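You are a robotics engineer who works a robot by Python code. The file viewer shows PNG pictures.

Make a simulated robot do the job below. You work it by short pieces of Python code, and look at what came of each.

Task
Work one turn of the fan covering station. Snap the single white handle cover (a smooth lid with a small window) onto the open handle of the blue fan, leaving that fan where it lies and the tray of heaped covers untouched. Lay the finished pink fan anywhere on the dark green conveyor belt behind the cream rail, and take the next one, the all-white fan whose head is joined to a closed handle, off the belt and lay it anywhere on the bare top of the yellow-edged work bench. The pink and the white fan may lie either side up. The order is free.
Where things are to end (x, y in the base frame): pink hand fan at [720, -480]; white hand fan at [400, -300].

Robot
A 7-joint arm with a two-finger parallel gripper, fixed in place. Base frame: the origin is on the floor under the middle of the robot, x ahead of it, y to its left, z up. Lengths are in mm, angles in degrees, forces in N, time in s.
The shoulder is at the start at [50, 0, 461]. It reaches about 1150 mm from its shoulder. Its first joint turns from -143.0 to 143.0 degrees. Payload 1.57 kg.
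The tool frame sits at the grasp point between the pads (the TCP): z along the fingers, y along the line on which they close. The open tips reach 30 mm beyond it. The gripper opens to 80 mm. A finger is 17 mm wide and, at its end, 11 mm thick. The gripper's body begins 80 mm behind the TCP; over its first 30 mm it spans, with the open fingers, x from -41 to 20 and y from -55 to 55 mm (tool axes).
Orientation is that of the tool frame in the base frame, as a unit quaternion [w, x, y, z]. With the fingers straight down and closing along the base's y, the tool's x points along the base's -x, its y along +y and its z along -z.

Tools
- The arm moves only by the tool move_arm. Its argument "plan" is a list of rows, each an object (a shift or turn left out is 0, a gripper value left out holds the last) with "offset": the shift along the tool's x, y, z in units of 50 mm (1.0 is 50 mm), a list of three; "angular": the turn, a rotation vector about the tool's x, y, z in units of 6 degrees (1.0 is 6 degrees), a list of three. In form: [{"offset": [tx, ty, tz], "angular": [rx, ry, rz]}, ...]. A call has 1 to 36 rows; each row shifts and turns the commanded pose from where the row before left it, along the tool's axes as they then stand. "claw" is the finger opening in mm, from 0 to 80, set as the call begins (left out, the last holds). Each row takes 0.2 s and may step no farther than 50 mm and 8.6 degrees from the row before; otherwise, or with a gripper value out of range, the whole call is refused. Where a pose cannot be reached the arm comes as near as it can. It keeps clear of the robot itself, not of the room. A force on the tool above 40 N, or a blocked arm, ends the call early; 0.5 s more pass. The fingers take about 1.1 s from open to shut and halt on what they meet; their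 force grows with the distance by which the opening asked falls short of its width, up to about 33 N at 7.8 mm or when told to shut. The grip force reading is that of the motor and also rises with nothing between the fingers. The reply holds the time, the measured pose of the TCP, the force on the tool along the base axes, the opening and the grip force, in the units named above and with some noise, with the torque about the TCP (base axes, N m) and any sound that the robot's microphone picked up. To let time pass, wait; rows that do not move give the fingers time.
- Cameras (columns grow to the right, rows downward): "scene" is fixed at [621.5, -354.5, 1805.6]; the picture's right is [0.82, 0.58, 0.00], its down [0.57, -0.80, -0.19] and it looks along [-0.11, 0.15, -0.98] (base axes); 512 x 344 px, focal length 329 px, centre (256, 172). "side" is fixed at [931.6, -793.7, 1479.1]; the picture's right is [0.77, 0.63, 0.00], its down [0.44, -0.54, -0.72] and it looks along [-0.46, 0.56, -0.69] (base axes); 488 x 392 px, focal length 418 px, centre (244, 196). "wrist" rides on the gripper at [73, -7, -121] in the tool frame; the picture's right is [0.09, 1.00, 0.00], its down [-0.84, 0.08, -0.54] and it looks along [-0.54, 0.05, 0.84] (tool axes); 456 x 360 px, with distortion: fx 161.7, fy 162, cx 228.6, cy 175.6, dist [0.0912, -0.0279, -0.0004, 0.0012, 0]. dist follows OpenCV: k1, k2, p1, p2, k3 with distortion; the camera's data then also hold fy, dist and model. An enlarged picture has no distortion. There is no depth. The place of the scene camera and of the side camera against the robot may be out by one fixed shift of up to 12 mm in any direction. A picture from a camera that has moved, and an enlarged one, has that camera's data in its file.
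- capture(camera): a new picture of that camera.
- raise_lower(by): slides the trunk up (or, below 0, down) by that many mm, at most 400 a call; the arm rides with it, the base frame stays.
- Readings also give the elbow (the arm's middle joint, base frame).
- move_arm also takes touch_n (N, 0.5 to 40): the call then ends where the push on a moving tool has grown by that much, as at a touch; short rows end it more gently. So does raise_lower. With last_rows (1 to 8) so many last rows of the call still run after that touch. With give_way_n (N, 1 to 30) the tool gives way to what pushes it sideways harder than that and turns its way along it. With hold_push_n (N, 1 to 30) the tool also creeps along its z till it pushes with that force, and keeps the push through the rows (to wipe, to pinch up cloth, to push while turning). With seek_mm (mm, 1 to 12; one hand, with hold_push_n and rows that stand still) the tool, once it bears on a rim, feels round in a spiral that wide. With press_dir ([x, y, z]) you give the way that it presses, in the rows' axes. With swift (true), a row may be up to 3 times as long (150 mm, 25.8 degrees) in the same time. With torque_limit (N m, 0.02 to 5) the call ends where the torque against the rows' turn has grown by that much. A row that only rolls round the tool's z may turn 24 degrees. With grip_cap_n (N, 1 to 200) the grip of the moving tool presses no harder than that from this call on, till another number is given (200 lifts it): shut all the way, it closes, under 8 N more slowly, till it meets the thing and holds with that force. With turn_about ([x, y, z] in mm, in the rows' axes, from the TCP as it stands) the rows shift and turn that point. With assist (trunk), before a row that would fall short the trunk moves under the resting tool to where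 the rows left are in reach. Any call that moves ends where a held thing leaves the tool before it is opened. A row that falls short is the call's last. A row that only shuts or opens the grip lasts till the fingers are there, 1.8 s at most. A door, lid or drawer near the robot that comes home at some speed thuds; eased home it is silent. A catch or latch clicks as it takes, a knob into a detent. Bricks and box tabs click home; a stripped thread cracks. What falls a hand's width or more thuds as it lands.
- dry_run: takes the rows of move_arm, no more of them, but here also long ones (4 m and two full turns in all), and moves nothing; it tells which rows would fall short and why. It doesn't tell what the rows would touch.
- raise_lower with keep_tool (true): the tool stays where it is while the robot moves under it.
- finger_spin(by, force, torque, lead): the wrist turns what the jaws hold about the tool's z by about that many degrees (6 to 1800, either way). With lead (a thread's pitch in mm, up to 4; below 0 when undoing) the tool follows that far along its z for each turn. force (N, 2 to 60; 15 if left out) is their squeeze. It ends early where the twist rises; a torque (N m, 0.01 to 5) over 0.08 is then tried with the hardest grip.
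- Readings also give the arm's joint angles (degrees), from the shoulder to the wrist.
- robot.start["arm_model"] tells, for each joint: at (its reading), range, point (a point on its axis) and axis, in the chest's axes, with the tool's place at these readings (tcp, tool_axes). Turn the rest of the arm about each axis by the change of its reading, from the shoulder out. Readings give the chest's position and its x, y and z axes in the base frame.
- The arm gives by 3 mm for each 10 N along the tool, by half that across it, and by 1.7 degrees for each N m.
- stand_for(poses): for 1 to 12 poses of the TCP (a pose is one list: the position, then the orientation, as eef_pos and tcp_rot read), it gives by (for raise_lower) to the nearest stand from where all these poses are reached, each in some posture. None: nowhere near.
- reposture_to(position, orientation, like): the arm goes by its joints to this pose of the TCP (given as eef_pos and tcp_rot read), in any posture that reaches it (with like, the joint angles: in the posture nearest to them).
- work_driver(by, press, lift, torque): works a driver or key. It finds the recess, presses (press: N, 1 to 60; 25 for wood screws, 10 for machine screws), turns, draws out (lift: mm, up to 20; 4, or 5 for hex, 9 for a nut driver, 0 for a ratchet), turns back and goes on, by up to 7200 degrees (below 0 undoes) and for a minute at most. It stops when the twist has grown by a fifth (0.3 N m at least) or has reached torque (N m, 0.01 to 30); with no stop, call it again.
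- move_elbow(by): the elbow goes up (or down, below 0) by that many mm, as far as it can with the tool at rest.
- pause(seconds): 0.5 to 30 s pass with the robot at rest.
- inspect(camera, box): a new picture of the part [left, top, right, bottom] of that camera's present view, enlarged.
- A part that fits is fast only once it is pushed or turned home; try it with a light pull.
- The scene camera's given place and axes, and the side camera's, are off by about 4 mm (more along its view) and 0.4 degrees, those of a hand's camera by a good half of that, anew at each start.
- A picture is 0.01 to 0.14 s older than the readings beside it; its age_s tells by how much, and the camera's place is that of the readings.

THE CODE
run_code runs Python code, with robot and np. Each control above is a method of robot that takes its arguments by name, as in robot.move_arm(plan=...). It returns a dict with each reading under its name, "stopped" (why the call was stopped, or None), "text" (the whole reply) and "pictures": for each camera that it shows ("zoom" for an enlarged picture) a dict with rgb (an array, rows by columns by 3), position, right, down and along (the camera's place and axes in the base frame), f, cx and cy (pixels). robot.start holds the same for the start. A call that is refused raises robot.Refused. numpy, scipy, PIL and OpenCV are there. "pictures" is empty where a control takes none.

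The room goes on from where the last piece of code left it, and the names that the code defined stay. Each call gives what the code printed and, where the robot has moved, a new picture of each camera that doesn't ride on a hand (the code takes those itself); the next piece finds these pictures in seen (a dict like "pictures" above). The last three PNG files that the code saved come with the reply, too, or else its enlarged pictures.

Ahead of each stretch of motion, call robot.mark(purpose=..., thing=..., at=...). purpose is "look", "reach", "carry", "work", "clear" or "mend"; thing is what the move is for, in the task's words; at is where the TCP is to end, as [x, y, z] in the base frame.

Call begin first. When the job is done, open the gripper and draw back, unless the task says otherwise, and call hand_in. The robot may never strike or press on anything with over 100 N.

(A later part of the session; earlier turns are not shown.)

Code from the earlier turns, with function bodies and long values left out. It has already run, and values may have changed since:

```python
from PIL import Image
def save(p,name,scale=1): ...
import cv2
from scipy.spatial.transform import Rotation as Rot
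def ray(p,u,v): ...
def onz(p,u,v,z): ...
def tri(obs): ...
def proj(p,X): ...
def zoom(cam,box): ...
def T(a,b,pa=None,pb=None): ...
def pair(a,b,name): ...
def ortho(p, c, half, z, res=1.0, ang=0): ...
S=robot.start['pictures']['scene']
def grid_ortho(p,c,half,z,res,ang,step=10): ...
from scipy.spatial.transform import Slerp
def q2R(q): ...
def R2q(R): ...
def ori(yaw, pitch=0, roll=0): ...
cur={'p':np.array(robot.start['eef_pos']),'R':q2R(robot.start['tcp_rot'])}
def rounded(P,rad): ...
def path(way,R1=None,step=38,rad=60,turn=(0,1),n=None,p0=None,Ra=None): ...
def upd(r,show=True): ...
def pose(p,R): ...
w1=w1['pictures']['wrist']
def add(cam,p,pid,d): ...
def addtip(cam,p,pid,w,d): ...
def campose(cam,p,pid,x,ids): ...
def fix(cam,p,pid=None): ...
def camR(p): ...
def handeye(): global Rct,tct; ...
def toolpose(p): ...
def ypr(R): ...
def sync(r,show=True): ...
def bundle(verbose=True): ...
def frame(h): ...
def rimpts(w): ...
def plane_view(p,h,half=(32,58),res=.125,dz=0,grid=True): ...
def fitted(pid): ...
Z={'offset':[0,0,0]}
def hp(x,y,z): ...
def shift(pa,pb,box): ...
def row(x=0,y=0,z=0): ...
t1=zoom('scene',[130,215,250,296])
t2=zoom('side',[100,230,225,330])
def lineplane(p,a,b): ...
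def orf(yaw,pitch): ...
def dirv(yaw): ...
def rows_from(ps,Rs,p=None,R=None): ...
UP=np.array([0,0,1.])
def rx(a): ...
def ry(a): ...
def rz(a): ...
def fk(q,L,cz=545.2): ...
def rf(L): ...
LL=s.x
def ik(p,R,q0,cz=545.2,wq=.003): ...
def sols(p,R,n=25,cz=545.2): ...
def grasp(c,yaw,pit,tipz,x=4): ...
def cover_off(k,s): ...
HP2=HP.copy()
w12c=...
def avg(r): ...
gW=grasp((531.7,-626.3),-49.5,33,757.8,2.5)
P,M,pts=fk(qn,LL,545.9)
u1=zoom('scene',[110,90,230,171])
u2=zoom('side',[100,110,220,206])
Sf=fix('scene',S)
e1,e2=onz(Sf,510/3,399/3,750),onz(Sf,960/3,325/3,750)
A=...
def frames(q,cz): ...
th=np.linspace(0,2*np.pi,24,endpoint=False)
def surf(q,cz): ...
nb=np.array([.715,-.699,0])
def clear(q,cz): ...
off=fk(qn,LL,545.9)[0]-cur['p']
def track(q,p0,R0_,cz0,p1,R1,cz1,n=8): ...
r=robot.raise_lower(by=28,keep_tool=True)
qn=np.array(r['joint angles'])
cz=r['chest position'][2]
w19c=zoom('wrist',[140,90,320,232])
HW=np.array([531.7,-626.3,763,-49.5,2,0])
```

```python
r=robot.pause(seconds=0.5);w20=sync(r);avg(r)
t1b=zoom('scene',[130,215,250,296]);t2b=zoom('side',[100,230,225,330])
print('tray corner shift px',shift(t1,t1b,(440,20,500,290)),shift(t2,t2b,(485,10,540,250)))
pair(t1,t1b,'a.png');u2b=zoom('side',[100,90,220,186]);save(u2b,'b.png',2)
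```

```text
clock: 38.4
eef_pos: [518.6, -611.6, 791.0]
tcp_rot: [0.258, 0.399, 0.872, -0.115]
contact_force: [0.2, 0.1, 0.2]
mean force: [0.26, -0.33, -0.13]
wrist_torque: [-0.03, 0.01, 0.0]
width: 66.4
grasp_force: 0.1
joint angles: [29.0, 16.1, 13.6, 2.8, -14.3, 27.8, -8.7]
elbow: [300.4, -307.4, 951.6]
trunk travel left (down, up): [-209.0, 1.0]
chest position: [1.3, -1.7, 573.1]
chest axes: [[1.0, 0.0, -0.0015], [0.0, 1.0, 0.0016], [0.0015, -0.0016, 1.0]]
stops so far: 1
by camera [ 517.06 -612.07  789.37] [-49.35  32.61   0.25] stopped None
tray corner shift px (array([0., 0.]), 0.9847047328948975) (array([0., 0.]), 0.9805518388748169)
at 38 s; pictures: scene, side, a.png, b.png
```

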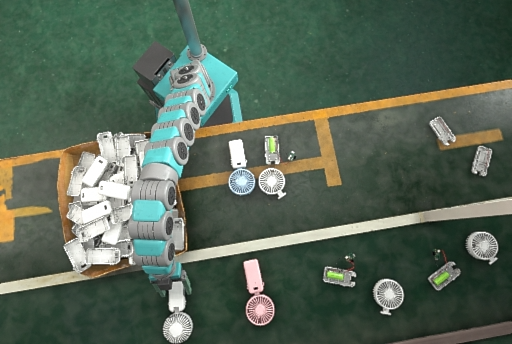

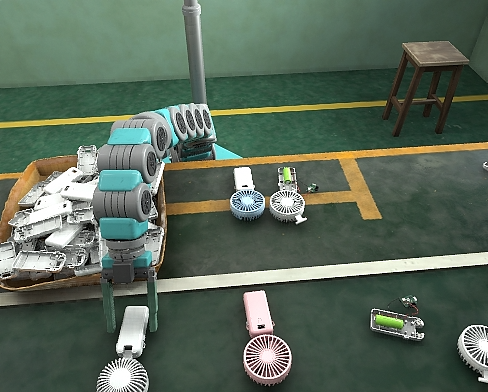

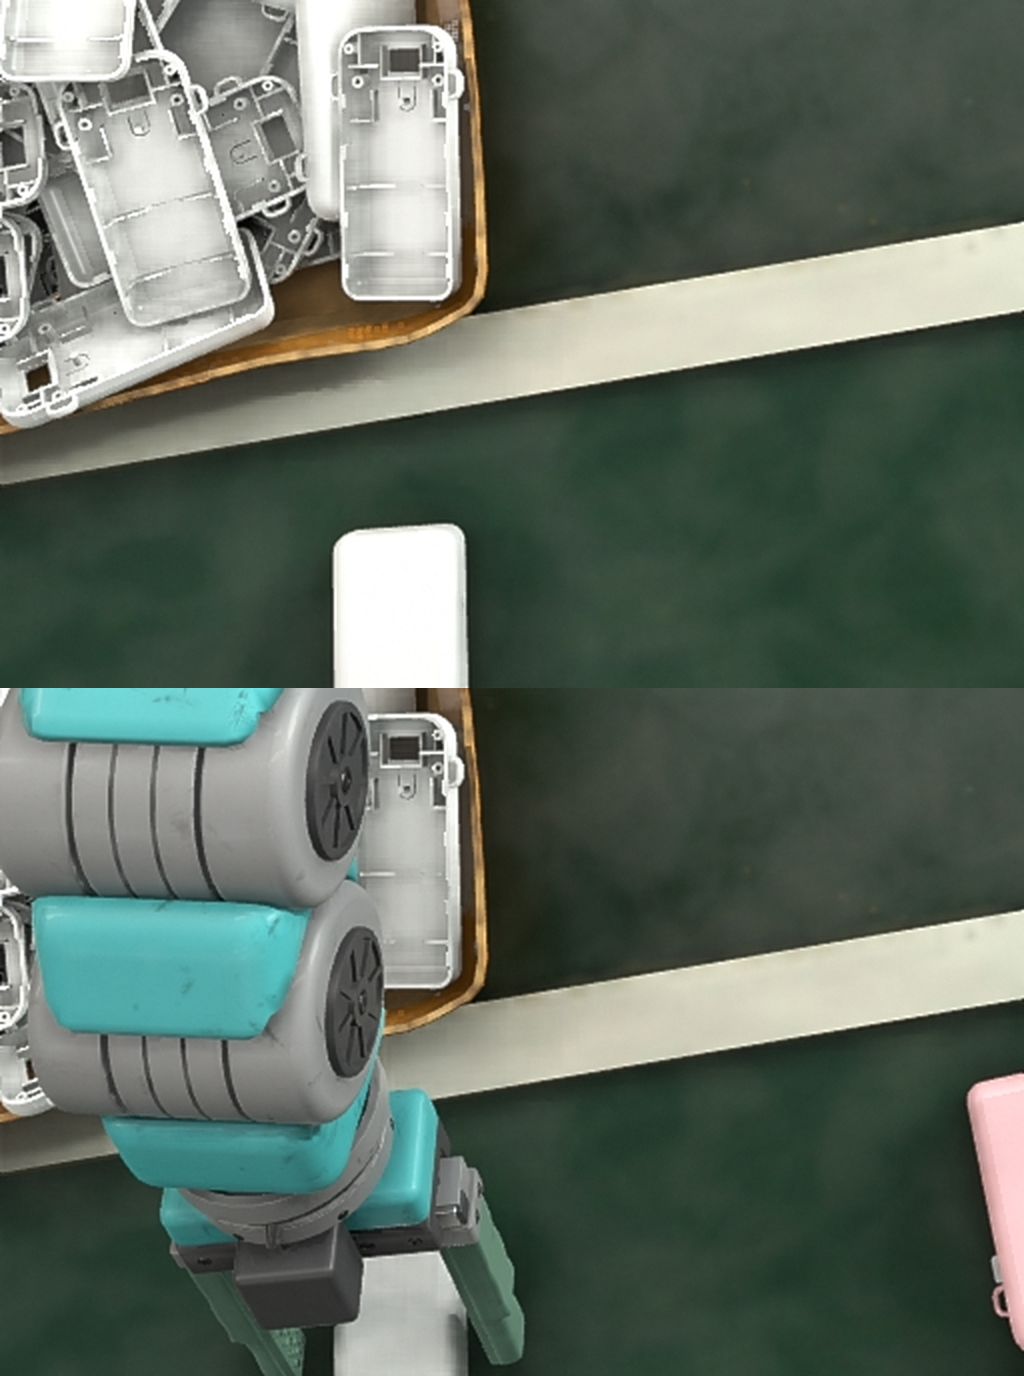

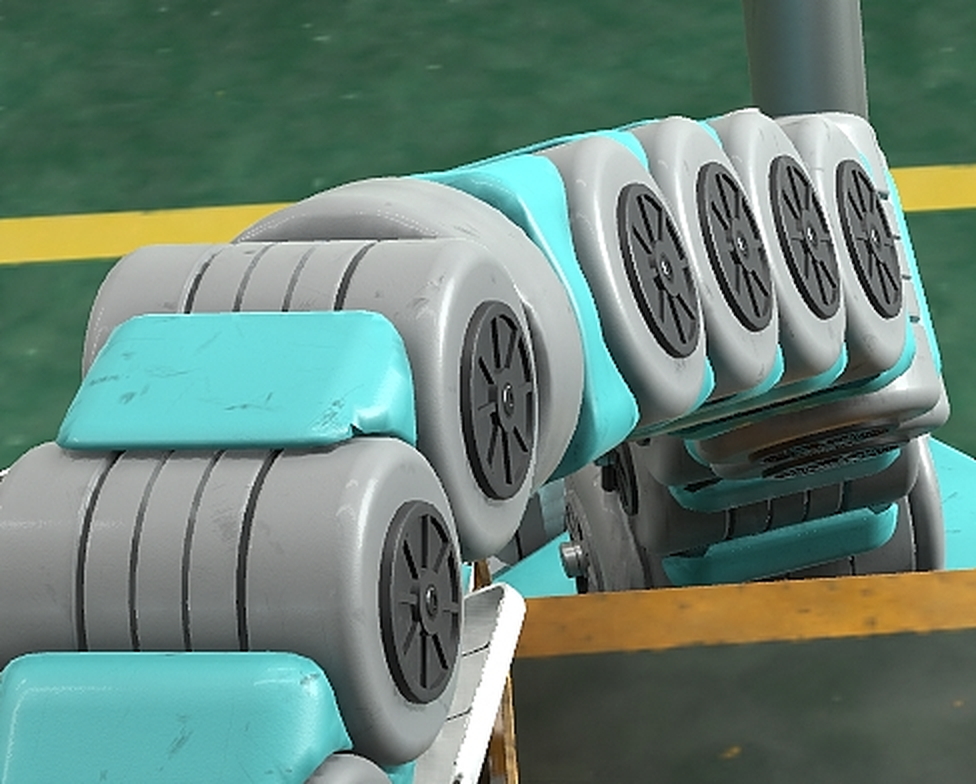

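```python
Rg=ori(-50,34);gW=grasp((532.2,-625.9),-50,34,757.3,2.5)
q2,e=track(qn,cur['p'],cur['R'],cz,gW,Rg,cz);print(q2.round(1),clear(q2,cz))
rows=path([gW],Rg,n=3)
d=robot.dry_run(plan=rows)['text'];print(len(rows),d)
if d.startswith('every') and min(clear(q2,cz))>30:
    robot.mark(purpose='reach',thing='white hand fan',at=gW.round(1).tolist())
    r=robot.move_arm(plan=rows,touch_n=5)
    w21=sync(r);avg(r);print(gW)
    if r['stopped'] is None and 'leant' not in r['text'] and np.linalg.norm(cur['p']-gW)<2.5:
        r=robot.move_arm(plan=[Z],claw=0);w22=sync(r);avg(r)
    w22c=zoom('wrist',[140,90,320,232]);save(w22c,'a.png',2);s22=zoom('side',[70,270,200,375]);save(s22,'b.png',2)
```

```text
[ 28.6  15.8  13.7   3.7 -15.6  26.4  -7. ] (np.float64(57.5), np.float64(35.7))
3 every row is in reach
clock: 39.5
eef_pos: [524.2, -613.2, 782.5]
tcp_rot: [0.264, 0.407, 0.866, -0.123]
contact_force: [0.1, 0.1, 0.1]
wrist_torque: [0.0, 0.02, 0.01]
width: 66.4
grasp_force: 0.1
joint angles: [28.5, 15.7, 13.8, 3.9, -15.8, 26.2, -6.6]
elbow: [301.7, -305.8, 949.9]
joints allow a turn about the tool's z of: [180.0, -170.0]
trunk travel left (down, up): [-209.0, 1.0]
chest position: [1.3, -1.6, 573.1]
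chest axes: [[1.0, 0.0, -0.0015], [0.0, 1.0, 0.0015], [0.0015, -0.0015, 1.0]]
stops so far: 1
by camera [ 523.93 -615.03  783.38] [-50.49  33.96   0.18] stopped None
[ 523.02370093 -614.96411262  782.17112718]
clock: 40.9
eef_pos: [524.1, -613.5, 782.0]
tcp_rot: [0.267, 0.406, 0.865, -0.125]
contact_force: [-0.4, -0.1, 1.4]
mean force: [0.09, 0.0, 0.27]
wrist_torque: [-0.09, -0.05, -0.02]
width: 43.0
grasp_force: 32.7
joint angles: [28.5, 15.6, 13.8, 4.1, -16.0, 26.0, -6.5]
elbow: [301.7, -305.8, 949.9]
joints allow a turn about the tool's z of: [180.0, -170.0]
trunk travel left (down, up): [-209.0, 1.0]
chest position: [1.2, -1.7, 573.1]
chest axes: [[1.0, 0.0, -0.0014], [0.0, 1.0, 0.0015], [0.0014, -0.0015, 1.0]]
stops so far: 1
by camera [ 523.83 -615.13  783.29] [-50.36  34.1    0.05] stopped None
at 41 s; pictures: scene, side, a.png, b.png
```

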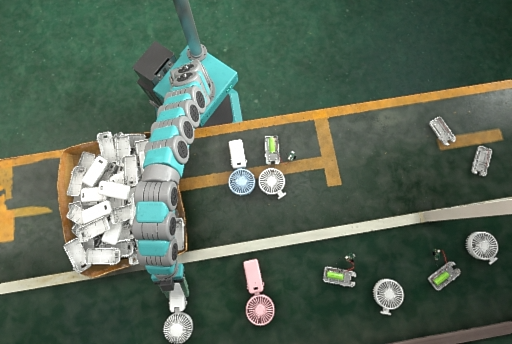

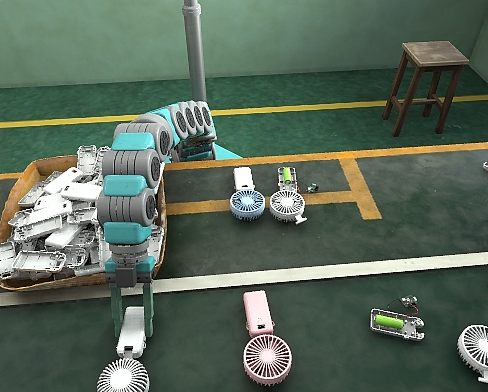

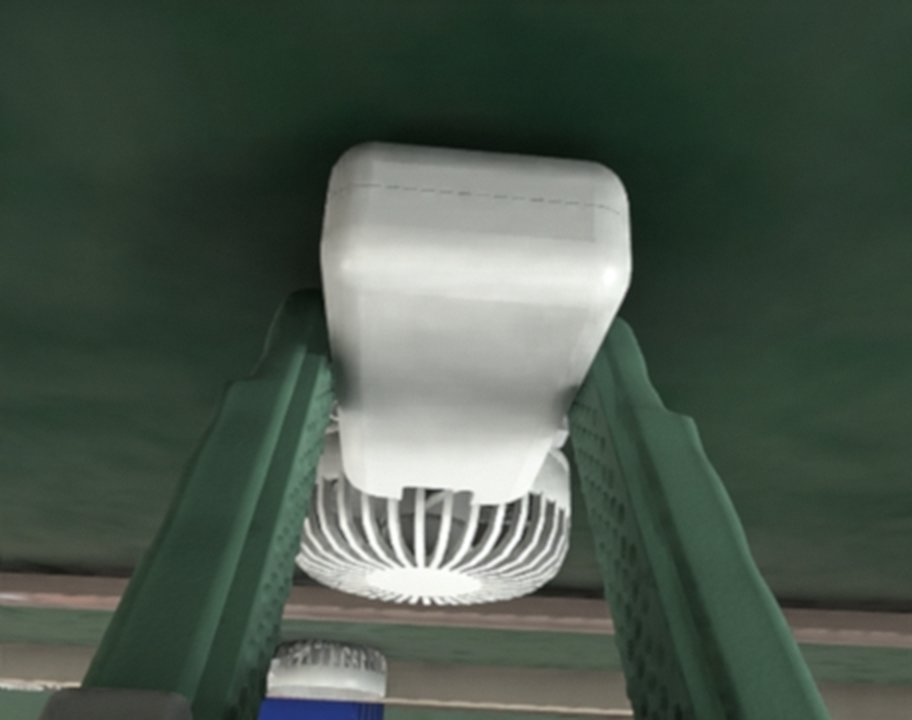

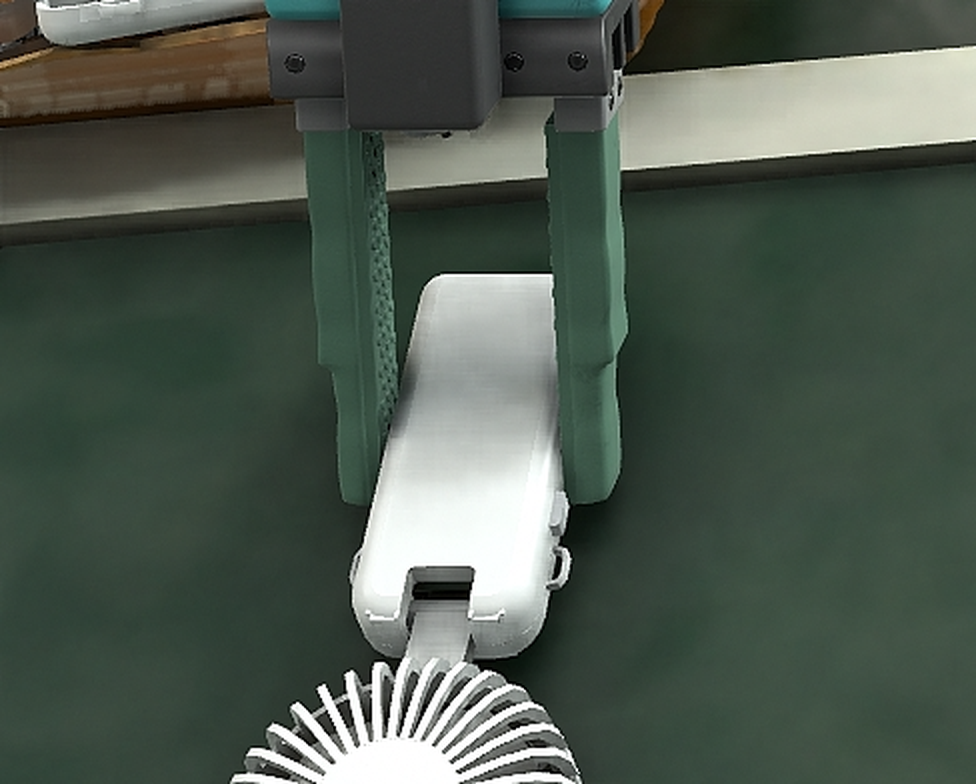

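```python
qn=np.array(r['joint angles']);gW1=cur['p'].copy()
Rg=ori(-46,34.15);gWG=np.array([399,-301,gW1[2]])-(46+14.3)*dirv(-46)
pre=[gW1+z*UP for z in(1.5,6)]
rows=rows_from(pre,[cur['R']]*2)+path([gW1+46*UP+[2,6,0],(603,-518,gW1[2]+52),gWG+48*UP+30*dirv(-46),gWG+8*UP],Rg,step=28,rad=[25,55,35],turn=(.1,.8),p0=pre[-1])
print(len(rows),gWG,robot.dry_run(plan=rows)['text'])
sf=fix('scene',seen['scene']);df=fix('side',seen['side'])
o,n=lineplane(sf,(182*2,0),(193*2,55*2))
for uv in((192,15),(198,95)):
    o2,d=ray(df,*uv);mast=o2+d*((o-o2)@n)/(d@n);print('mast',mast.round())
tray=np.array([[220,-272],[486,-505],[280,-730],[10,-480]],np.float32)
fanpts=np.vstack([np.c_[110+44*np.cos(th),44*np.sin(th)],[[-34,22],[-34,-22],[-10,38],[-10,-38],[25,34],[25,-34]]])
p=cur['p'].copy();R=cur['R'];q=qn.copy()
for i,w in enumerate(rows):
    p1=p+R.apply(np.array(w['offset'])*50);R1=R*Rot.from_rotvec(np.radians(np.array(w['angular'])*6));q,e=track(q,p,R,cz,p1,R1,cz,2);p,R=p1,R1
    F=p[:2]+fanpts@rz(np.radians(ypr(R)[0]))[:2,:2].T
    dt=min(-cv2.pointPolygonTest(tray,(float(a),float(b)),True) for a,b in F)
    print(i+1,p.round(),q.round(),round(e,1),[float(c) for c in clear(q,cz)],'fan-tray',round(dt),'pink',round(np.linalg.norm(F-[760,-513],axis=1).min()-44),'blue',round(np.linalg.norm(F-[491,-236],axis=1).min()-44),'mast',round(np.linalg.norm(surf(q,cz)[:,:2]-mast[:2],axis=1).min()-25))
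```

```text
23 [ 357.11210026 -257.62381004  782.64625998] every row is in reach
mast [-280.  364.  871.]
mast [-51. 143. 703.]
1 [ 524. -614.  784.] [ 28.  16.  14.   4. -16.  26.  -7.] 0.0 [57.9, 36.7] fan-tray 65 pink 162 blue 295 mast 97
2 [ 524. -614.  789.] [ 29.  16.  14.   3. -15.  27.  -7.] 0.0 [55.6, 36.4] fan-tray 65 pink 162 blue 295 mast 97
3 [ 524. -613.  796.] [ 29.  16.  13.   3. -15.  28.  -7.] 0.0 [52.5, 36.6] fan-tray 65 pink 160 blue 294 mast 97
4 [ 526. -610.  814.] [ 29.  17.  12.   1. -13.  30.  -7.] 0.0 [43.2, 36.1] fan-tray 63 pink 157 blue 291 mast 97
5 [ 539. -593.  829.] [ 29.  17.  11.  -1. -13.  31.  -6.] 0.0 [39.9, 43.7] fan-tray 62 pink 136 blue 276 mast 97
6 [ 556. -573.  831.] [ 27.  17.  11.   1. -15.  30.  -3.] 0.0 [49.6, 56.0] fan-tray 61 pink 108 blue 259 mast 96
7 [ 574. -552.  832.] [ 26.  16.  10.   2. -16.  29.  -1.] 0.0 [57.3, 66.5] fan-tray 60 pink 81 blue 242 mast 95
8 [ 584. -527.  834.] [ 25.  15.  10.   4. -17.  28.   3.] 0.0 [73.2, 79.1] fan-tray 60 pink 55 blue 222 mast 95
9 [ 581. -501.  834.] [ 25.  12.   9.   7. -19.  26.   7.] 0.0 [97.2, 96.8] fan-tray 58 pink 41 blue 196 mast 95
10 [ 566. -478.  834.] [ 26.  10.   8.  10. -20.  25.   9.] 0.0 [121.0, 118.2] fan-tray 45 pink 43 blue 170 mast 95
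11 [ 547. -459.  834.] [ 27.   8.   8.  13. -21.  23.  12.] 0.0 [141.6, 140.3] fan-tray 39 pink 55 blue 145 mast 96
12 [ 528. -439.  833.] [ 28.   7.   8.  15. -22.  22.  13.] 0.0 [159.9, 145.4] fan-tray 41 pink 70 blue 122 mast 97
13 [ 510. -419.  833.] [ 29.   5.   7.  17. -22.  21.  15.] 0.0 [175.6, 146.0] fan-tray 44 pink 89 blue 100 mast 97
14 [ 491. -399.  833.] [ 29.   4.   7.  18. -22.  21.  16.] 0.0 [187.2, 146.6] fan-tray 40 pink 109 blue 80 mast 98
15 [ 473. -380.  832.] [ 30.   2.   6.  20. -22.  20.  17.] 0.0 [189.2, 147.1] fan-tray 33 pink 131 blue 63 mast 98
16 [ 454. -360.  832.] [ 30.   1.   6.  21. -22.  20.  18.] 0.0 [188.6, 147.6] fan-tray 34 pink 154 blue 48 mast 94
17 [ 436. -340.  832.] [ 31.  -1.   6.  23. -22.  19.  19.] 0.0 [188.1, 148.1] fan-tray 37 pink 177 blue 35 mast 84
18 [ 417. -321.  831.] [ 31.  -2.   6.  24. -22.  19.  20.] 0.0 [187.6, 148.6] fan-tray 40 pink 202 blue 30 mast 69
19 [ 398. -301.  831.] [ 31.  -3.   5.  25. -21.  19.  20.] 0.0 [186.8, 149.2] fan-tray 43 pink 227 blue 34 mast 55
20 [ 381. -282.  824.] [ 31.  -5.   5.  27. -21.  19.  22.] 0.0 [179.7, 144.0] fan-tray 45 pink 251 blue 36 mast 37
21 [ 366. -267.  808.] [ 31.  -6.   4.  28. -21.  18.  23.] 0.0 [163.6, 130.7] fan-tray 47 pink 270 blue 33 mast 24
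22 [ 360. -260.  795.] [ 32.  -6.   4.  29. -20.  17.  23.] 0.0 [150.8, 120.1] fan-tray 48 pink 280 blue 29 mast 18
23 [ 357. -258.  791.] [ 32.  -7.   4.  30. -20.  16.  23.] 0.0 [145.9, 116.2] fan-tray 48 pink 283 blue 28 mast 16
at 41 s; pictures: scene, side
```

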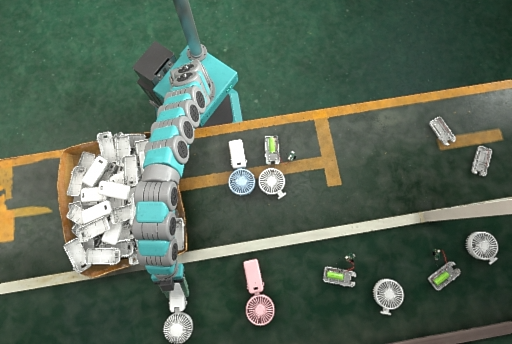

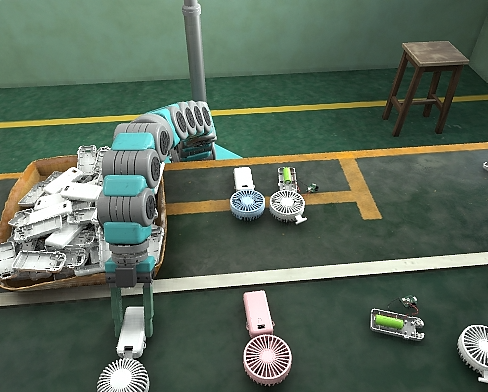

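```python
m1=zoom('scene',[125,10,250,94]);m2=zoom('side',[130,0,280,120]);save(m1,'a.png',2);save(m2,'b.png',2)
for z in(400,450,500,550): 
    X=onz(sf,197,54,z);print(X.round(),proj(df,[[X[0],X[1],zz] for zz in(700,900,1000)]).round())
```

```text
[-93. 176. 400.] [[196.  89.]
 [191.  36.]
 [189.   5.]]
[-68. 157. 450.] [[198.  93.]
 [193.  39.]
 [190.   9.]]
[-42. 139. 500.] [[199.  97.]
 [194.  43.]
 [192.  12.]]
[-17. 120. 550.] [[201. 101.]
 [196.  47.]
 [193.  16.]]
at 41 s; pictures: a.png, b.png
```

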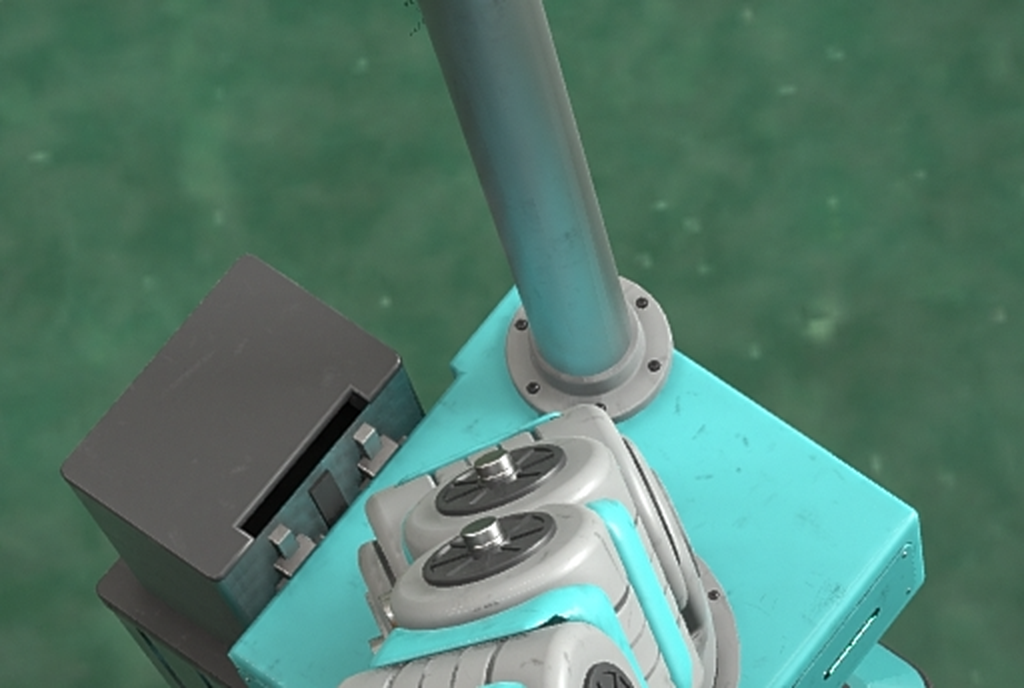

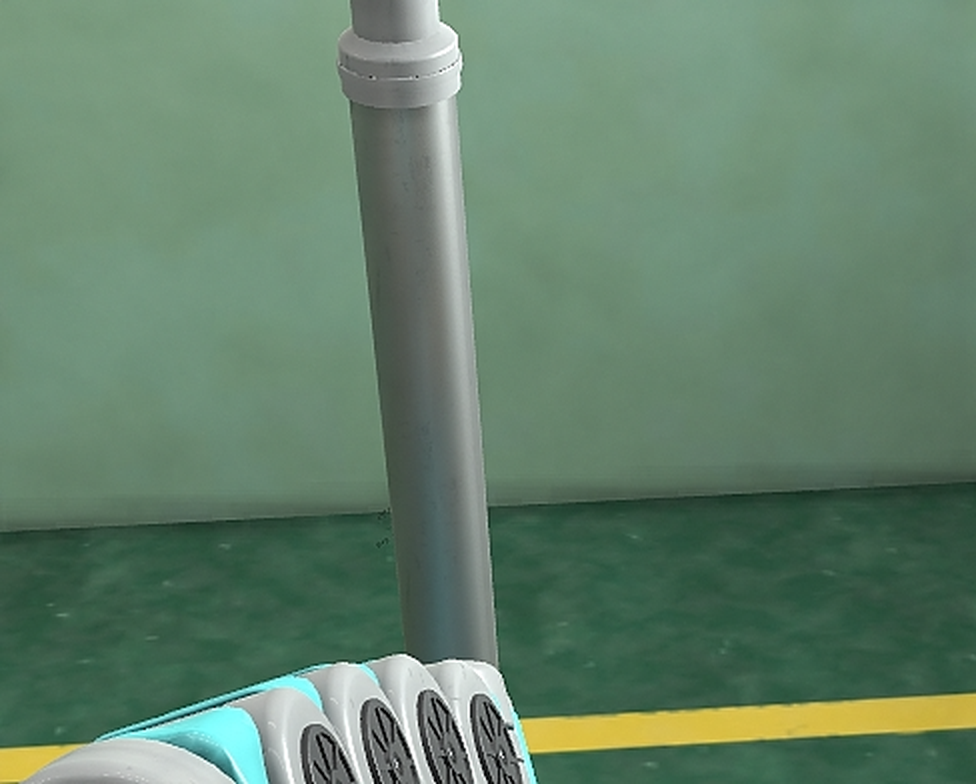

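```python
gWG=np.array([406,-307,gW1[2]])-(46+14.3)*dirv(-46)
rows=rows_from(pre,[cur['R']]*2)+path([gW1+44*UP+[2,6,0],(603,-518,gW1[2]+52),gWG+48*UP+30*dirv(-46),gWG+7*UP],Rg,step=28,rad=[25,55,35],turn=(.1,.8),p0=pre[-1])
d=robot.dry_run(plan=rows+rows_from([gWG-3*UP,gWG+80*UP],[Rg]*2,gWG+7*UP,Rg))['text'];print(len(rows),d)
if d.startswith('every'):
    robot.mark(purpose='carry',thing='white hand fan',at=gWG.round(1).tolist())
    r=robot.move_arm(plan=rows)
    w23=sync(r);avg(r);print(gWG);qn=np.array(r['joint angles']);cz=r['chest position'][2]
    print('mast',np.linalg.norm(surf(qn,cz)[:,:2]-mast[:2],axis=1).min()-25)
    save(zoom('wrist',[140,90,320,232]),'a.png',2)
```

```text
22 every row is in reach
clock: 46.1
eef_pos: [362.5, -266.0, 788.9]
tcp_rot: [0.269, 0.371, 0.882, -0.114]
contact_force: [0.1, 0.0, 0.2]
wrist_torque: [0.04, 0.02, -0.01]
width: 43.0
grasp_force: 32.7
joint angles: [32.6, -6.2, 4.8, 29.6, -22.4, 16.3, 23.5]
elbow: [63.4, -47.7, 1064.3]
joints allow a turn about the tool's z of: [0.0, -230.0]
trunk travel left (down, up): [-209.0, 1.0]
chest position: [0.5, -0.3, 573.1]
chest axes: [[1.0, 0.0, 0.0001], [0.0, 1.0, -0.0004], [-0.0001, 0.0004, 1.0]]
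stops so far: 1
by camera [ 361.85 -266.38  790.19] [-45.59  33.9   -0.29] stopped None
[ 364.11210026 -263.62381004  782.64625998]
mast 21.190673074937827
at 46 s; pictures: scene, side, a.png
```

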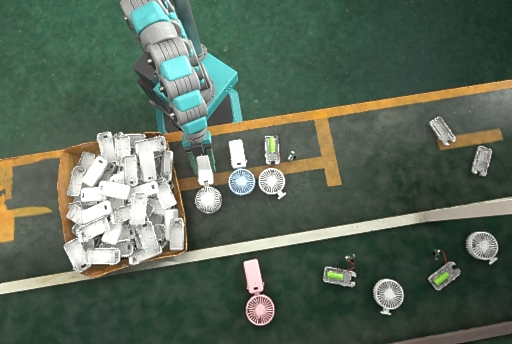

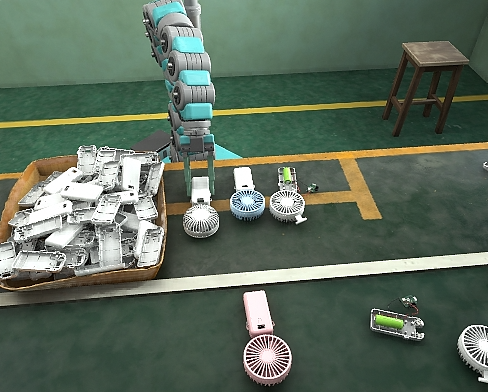

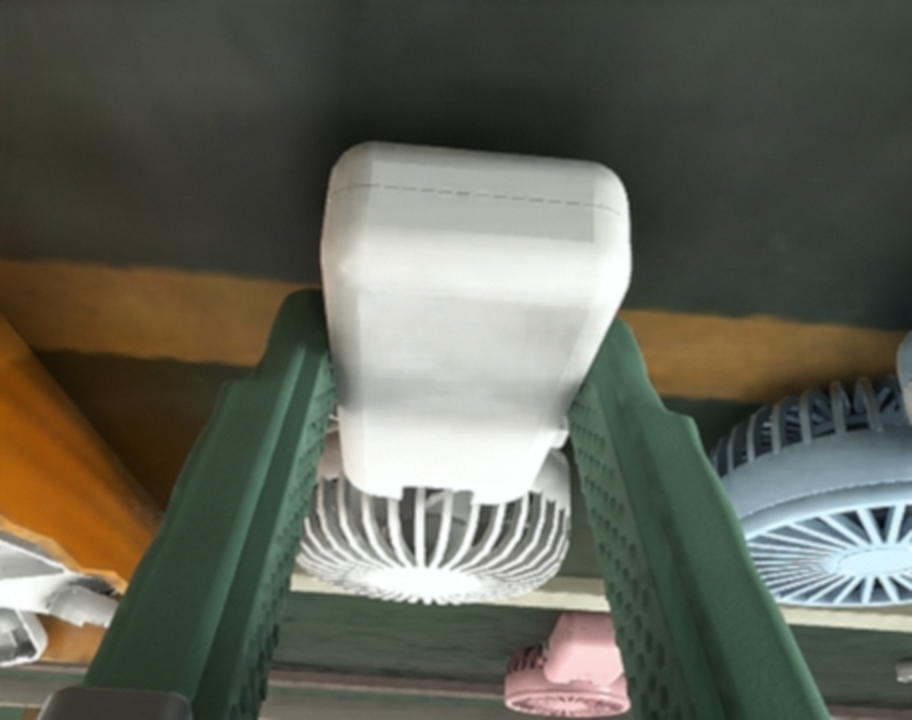

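```python
p=cur['p'].copy()
r=robot.move_arm(plan=rows_from([p-z*UP for z in(3,5.5,7,8.3,9.5,10.7,12)],[cur['R']]*7),touch_n=3)
sync(r);avg(r)
if r['stopped'] and 'force on the tool changed' in r['stopped'] and cur['p'][2]<784.5:
    robot.mark(purpose='clear',thing='white hand fan',at=[345,-249,880])
    r=robot.move_arm(plan=[Z],claw=70);sync(r);avg(r)
    qn=np.array(r['joint angles'])
    rows=path([np.array([345,-249,880.])],ori(-45.6,20),step=28,turn=(.15,1))
    print(len(rows),robot.dry_run(plan=rows)['text'])
    p=cur['p'].copy();R=cur['R'];q=qn.copy()
    for i,w in enumerate(rows):
        p1=p+R.apply(np.array(w['offset'])*50);R1=R*Rot.from_rotvec(np.radians(np.array(w['angular'])*6));q,e=track(q,p,R,cz,p1,R1,cz,2);p,R=p1,R1
        print(p.round(),(p+R.apply([0,0,30])).round(),q.round(),'mast',round(np.linalg.norm(surf(q,cz)[:,:2]-mast[:2],axis=1).min()-25))
```

```text
clock: 47.7
eef_pos: [361.4, -264.1, 783.9]
tcp_rot: [0.272, 0.371, 0.88, -0.117]
contact_force: [0.4, -0.4, -0.3]
wrist_torque: [-0.02, -0.07, 0.0]
width: 43.0
grasp_force: 33.2
joint angles: [32.9, -6.3, 4.5, 30.1, -22.3, 15.5, 23.8]
elbow: [65.3, -44.7, 1066.7]
joints allow a turn about the tool's z of: [0.0, -230.0]
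trunk travel left (down, up): [-209.0, 1.0]
chest position: [0.4, -0.2, 573.1]
chest axes: [[1.0, 0.0, 0.0003], [0.0, 1.0, -0.0005], [-0.0003, 0.0005, 1.0]]
stops so far: 1
stopped in row 5: the force on the tool changed by as much as was asked; the commanded pose now lies on the row's line, as far along as the tool got
by camera [ 362.95 -265.17  782.65] [-45.65  34.36  -0.19] stopped stopped in row 5: the force on the tool changed by as much as was asked; the commanded pose now lies on the row's line, as far along as the tool got
clock: 48.6
eef_pos: [361.3, -263.8, 784.0]
tcp_rot: [0.269, 0.371, 0.882, -0.114]
contact_force: [0.5, 0.1, 0.6]
mean force: [-0.09, -0.13, 0.32]
wrist_torque: [0.01, -0.02, 0.03]
width: 70.1
grasp_force: 0.0
joint angles: [32.8, -6.2, 4.6, 29.9, -22.2, 15.8, 23.7]
elbow: [65.5, -48.8, 1065.8]
joints allow a turn about the tool's z of: [0.0, -230.0]
trunk travel left (down, up): [-209.0, 1.0]
chest position: [0.5, -0.2, 573.1]
chest axes: [[1.0, 0.0, 0.0002], [0.0, 1.0, -0.0005], [-0.0002, 0.0005, 1.0]]
stops so far: 1
by camera [ 360.86 -264.66  783.91] [-45.63  33.9   -0.1 ] stopped None
6 every row is in reach
[ 360. -263.  791.] [ 372. -275.  766.] [ 32.  -6.   5.  29. -22.  17.  24.] mast 21
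[ 357. -260.  809.] [ 368. -272.  783.] [ 31.  -6.   5.  28. -22.  19.  23.] mast 26
[ 353. -256.  834.] [ 362. -266.  808.] [ 28.  -5.   6.  25. -21.  23.  21.] mast 38
[ 349. -252.  859.] [ 357. -261.  832.] [ 26.  -4.   6.  23. -20.  27.  20.] mast 50
[ 346. -250.  874.] [ 353. -258.  846.] [ 25.  -4.   6.  21. -20.  29.  19.] mast 57
[ 345. -249.  880.] [ 352. -256.  852.] [ 24.  -3.   6.  20. -19.  30.  18.] mast 60
at 49 s; pictures: scene, side
```

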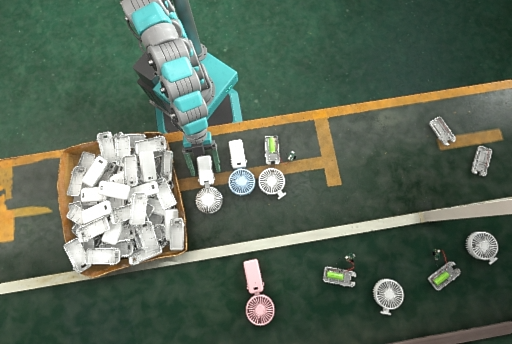

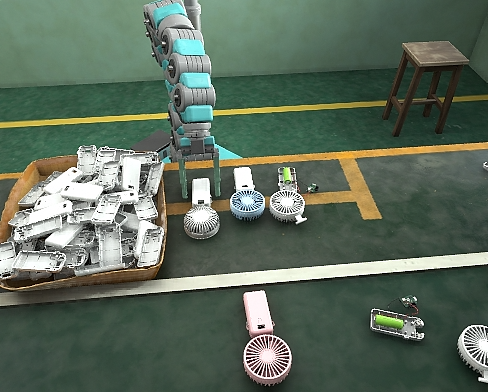

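```python
r=robot.move_arm(plan=rows,claw=80);wE=sync(r)
kE=zoom('scene',[185,130,305,220]);sE=zoom('side',[175,150,305,250]);pair(kE,sE,'a.png')
s9=zoom('side',[204,145,284,209]);k9=zoom('scene',[196,124,280,180]);cover_off(k9,s9)
SE=robot.capture(camera='scene')['pictures']['scene']
im=ortho(fix('scene',SE),(550,-350),(450,400),768).copy()
for x,y in[(720,-480),(400,-300)]: cv2.circle(im,(int(x-100),int(50-y)),7,(255,0,0),2)
Image.fromarray(im).save('b.png')
print('tray shift',shift(t1,zoom('scene',[130,215,250,296]),(20,20,500,350)))
df_=np.abs(SE['rgb'].astype(int)-S['rgb'].astype(int)).clip(0,255).astype(np.uint8)
wz=zoom('wrist',[250,110,380,213])
pair({'rgb':df_},wz,'c.png')
```

```text
clock: 50.3
eef_pos: [346.3, -248.2, 878.2]
tcp_rot: [0.162, 0.381, 0.907, -0.068]
contact_force: [0.2, -0.2, 0.0]
wrist_torque: [0.0, 0.01, 0.03]
width: 80.0
grasp_force: 0.0
joint angles: [24.8, -3.7, 6.3, 20.8, -19.6, 29.5, 18.4]
elbow: [74.5, -70.3, 1100.9]
joints allow a turn about the tool's z of: [210.0, -220.0]
trunk travel left (down, up): [-209.0, 1.0]
chest position: [0.5, -0.3, 573.1]
chest axes: [[1.0, 0.0, 0.0001], [0.0, 1.0, -0.0003], [-0.0001, 0.0003, 1.0]]
stops so far: 1
by camera [ 346.11 -248.8   878.58] [-45.73  20.15  -0.11] stopped None
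cover offset [-0.06 -0.23  0.09] [0.97 0.92 0.12]
tray shift (array([0., 0.]), 0.9992526173591614)
at 50 s; pictures: scene, side, a.png, b.png, c.png
```

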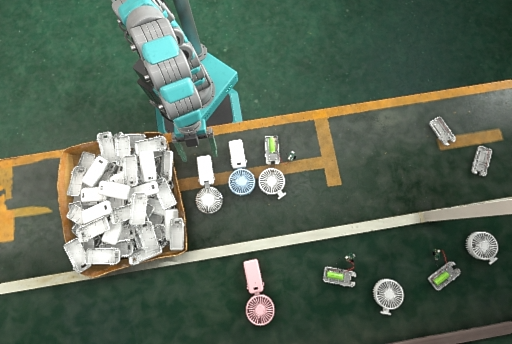

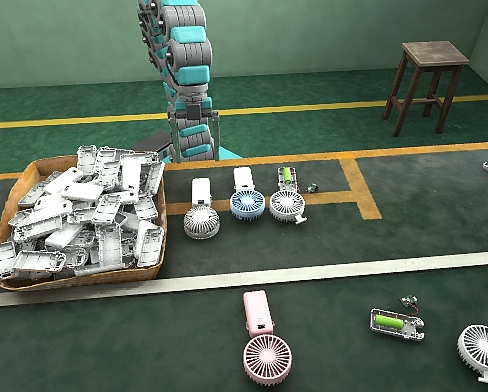

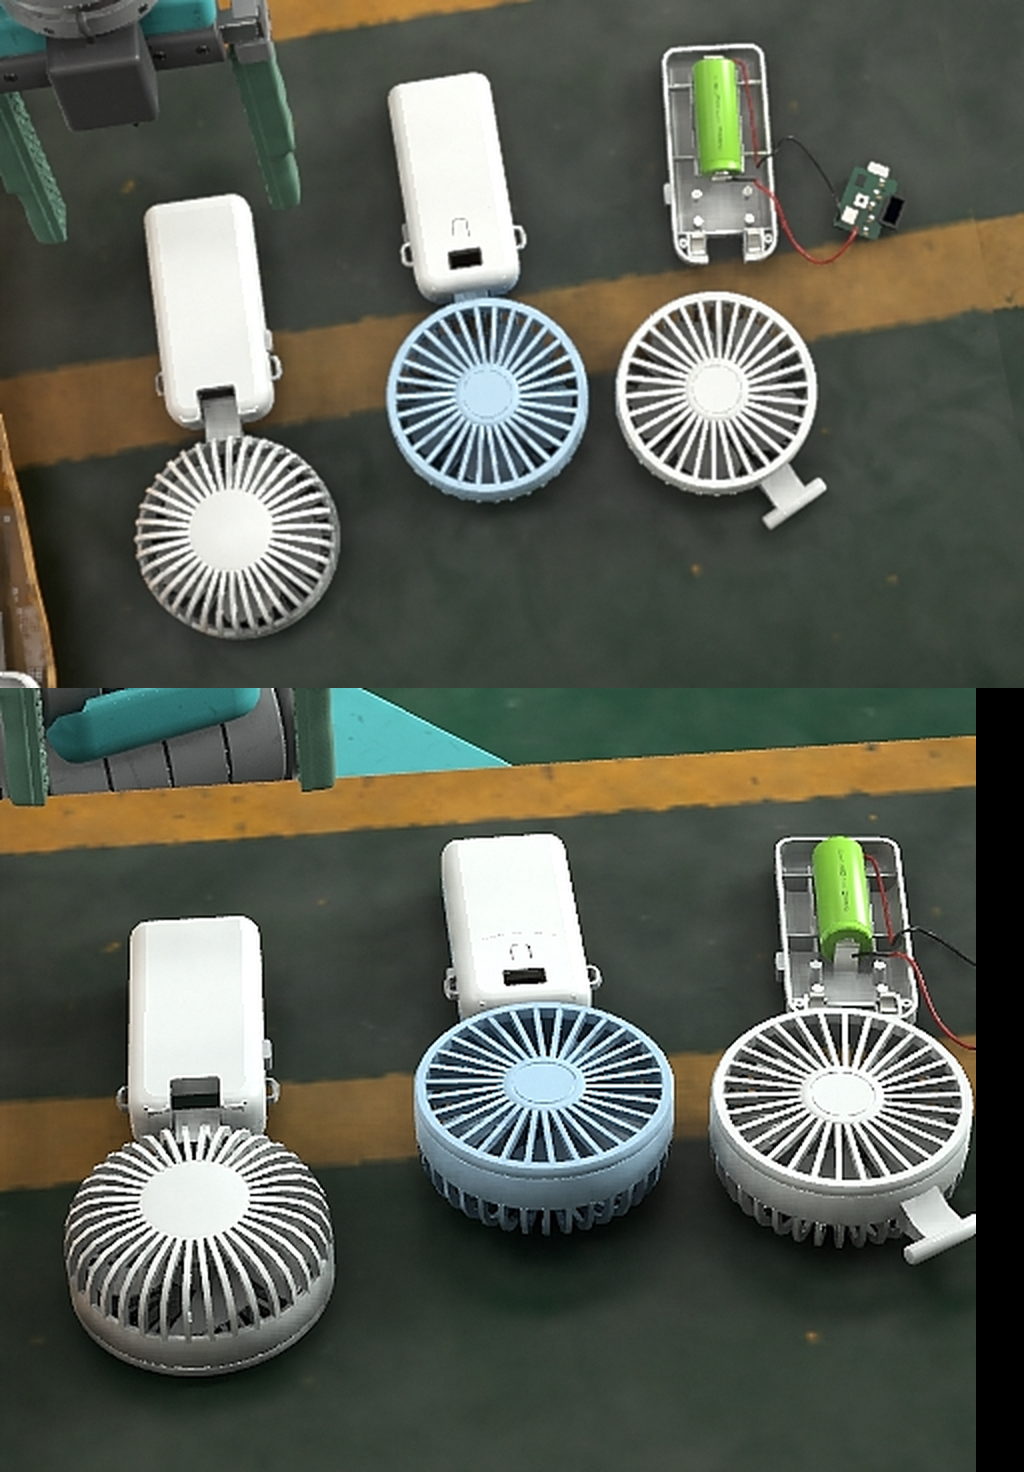

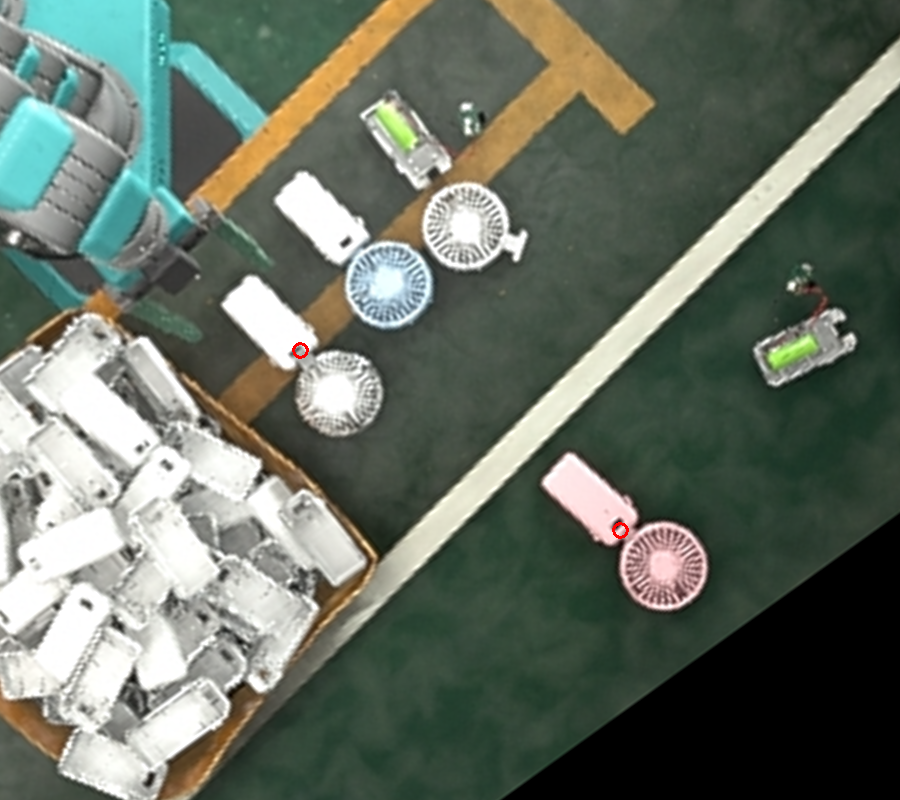

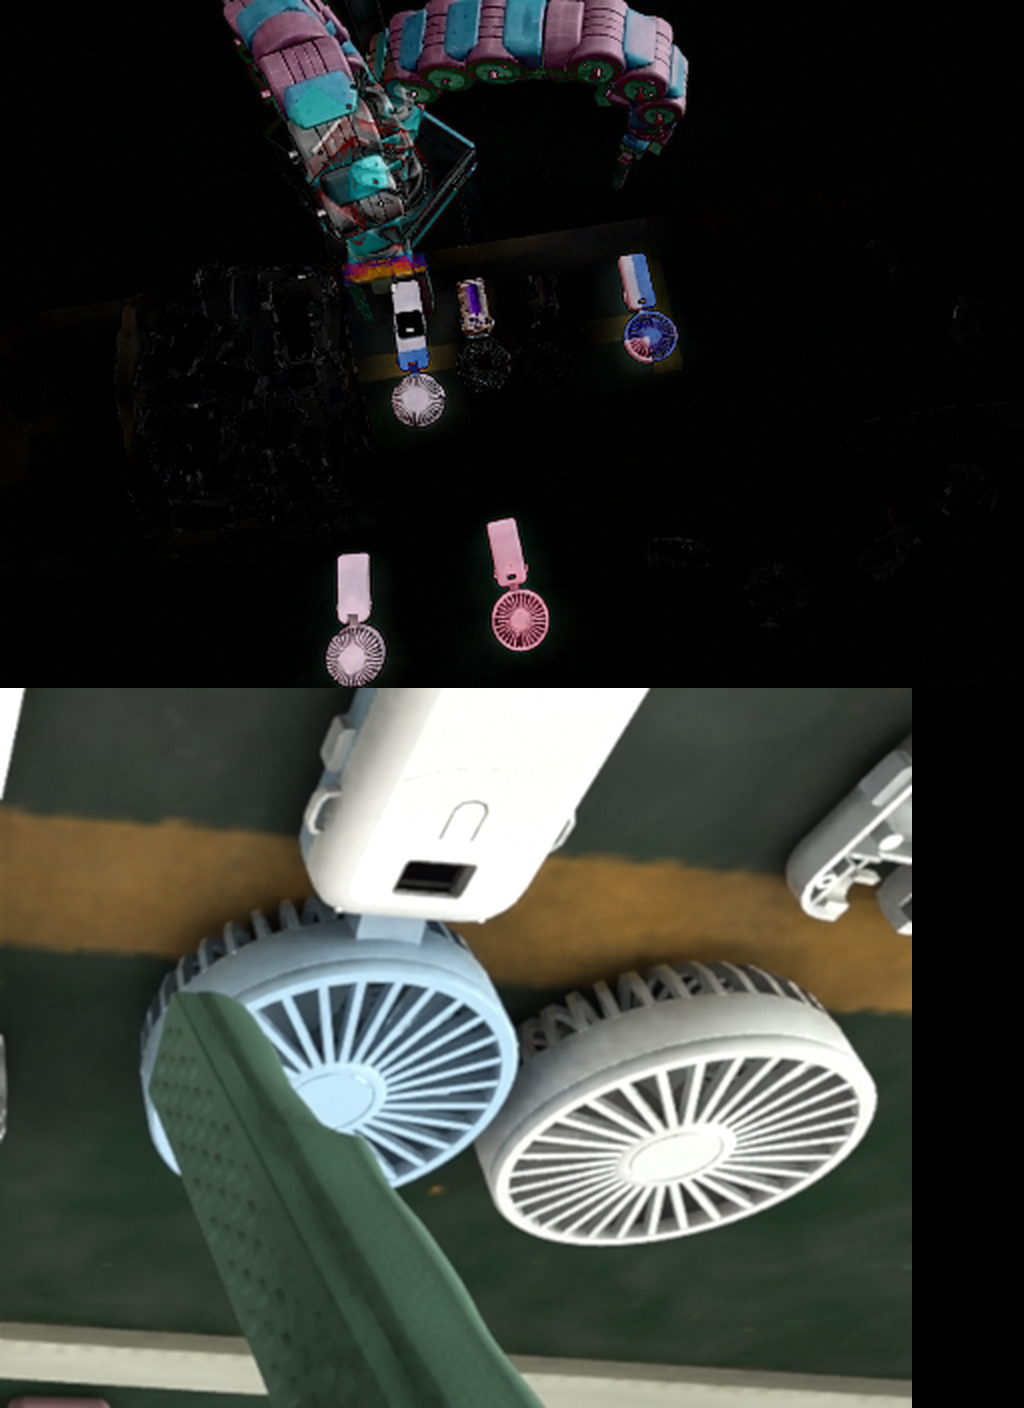

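Request:
hand_in()

```text
Handed in.
```

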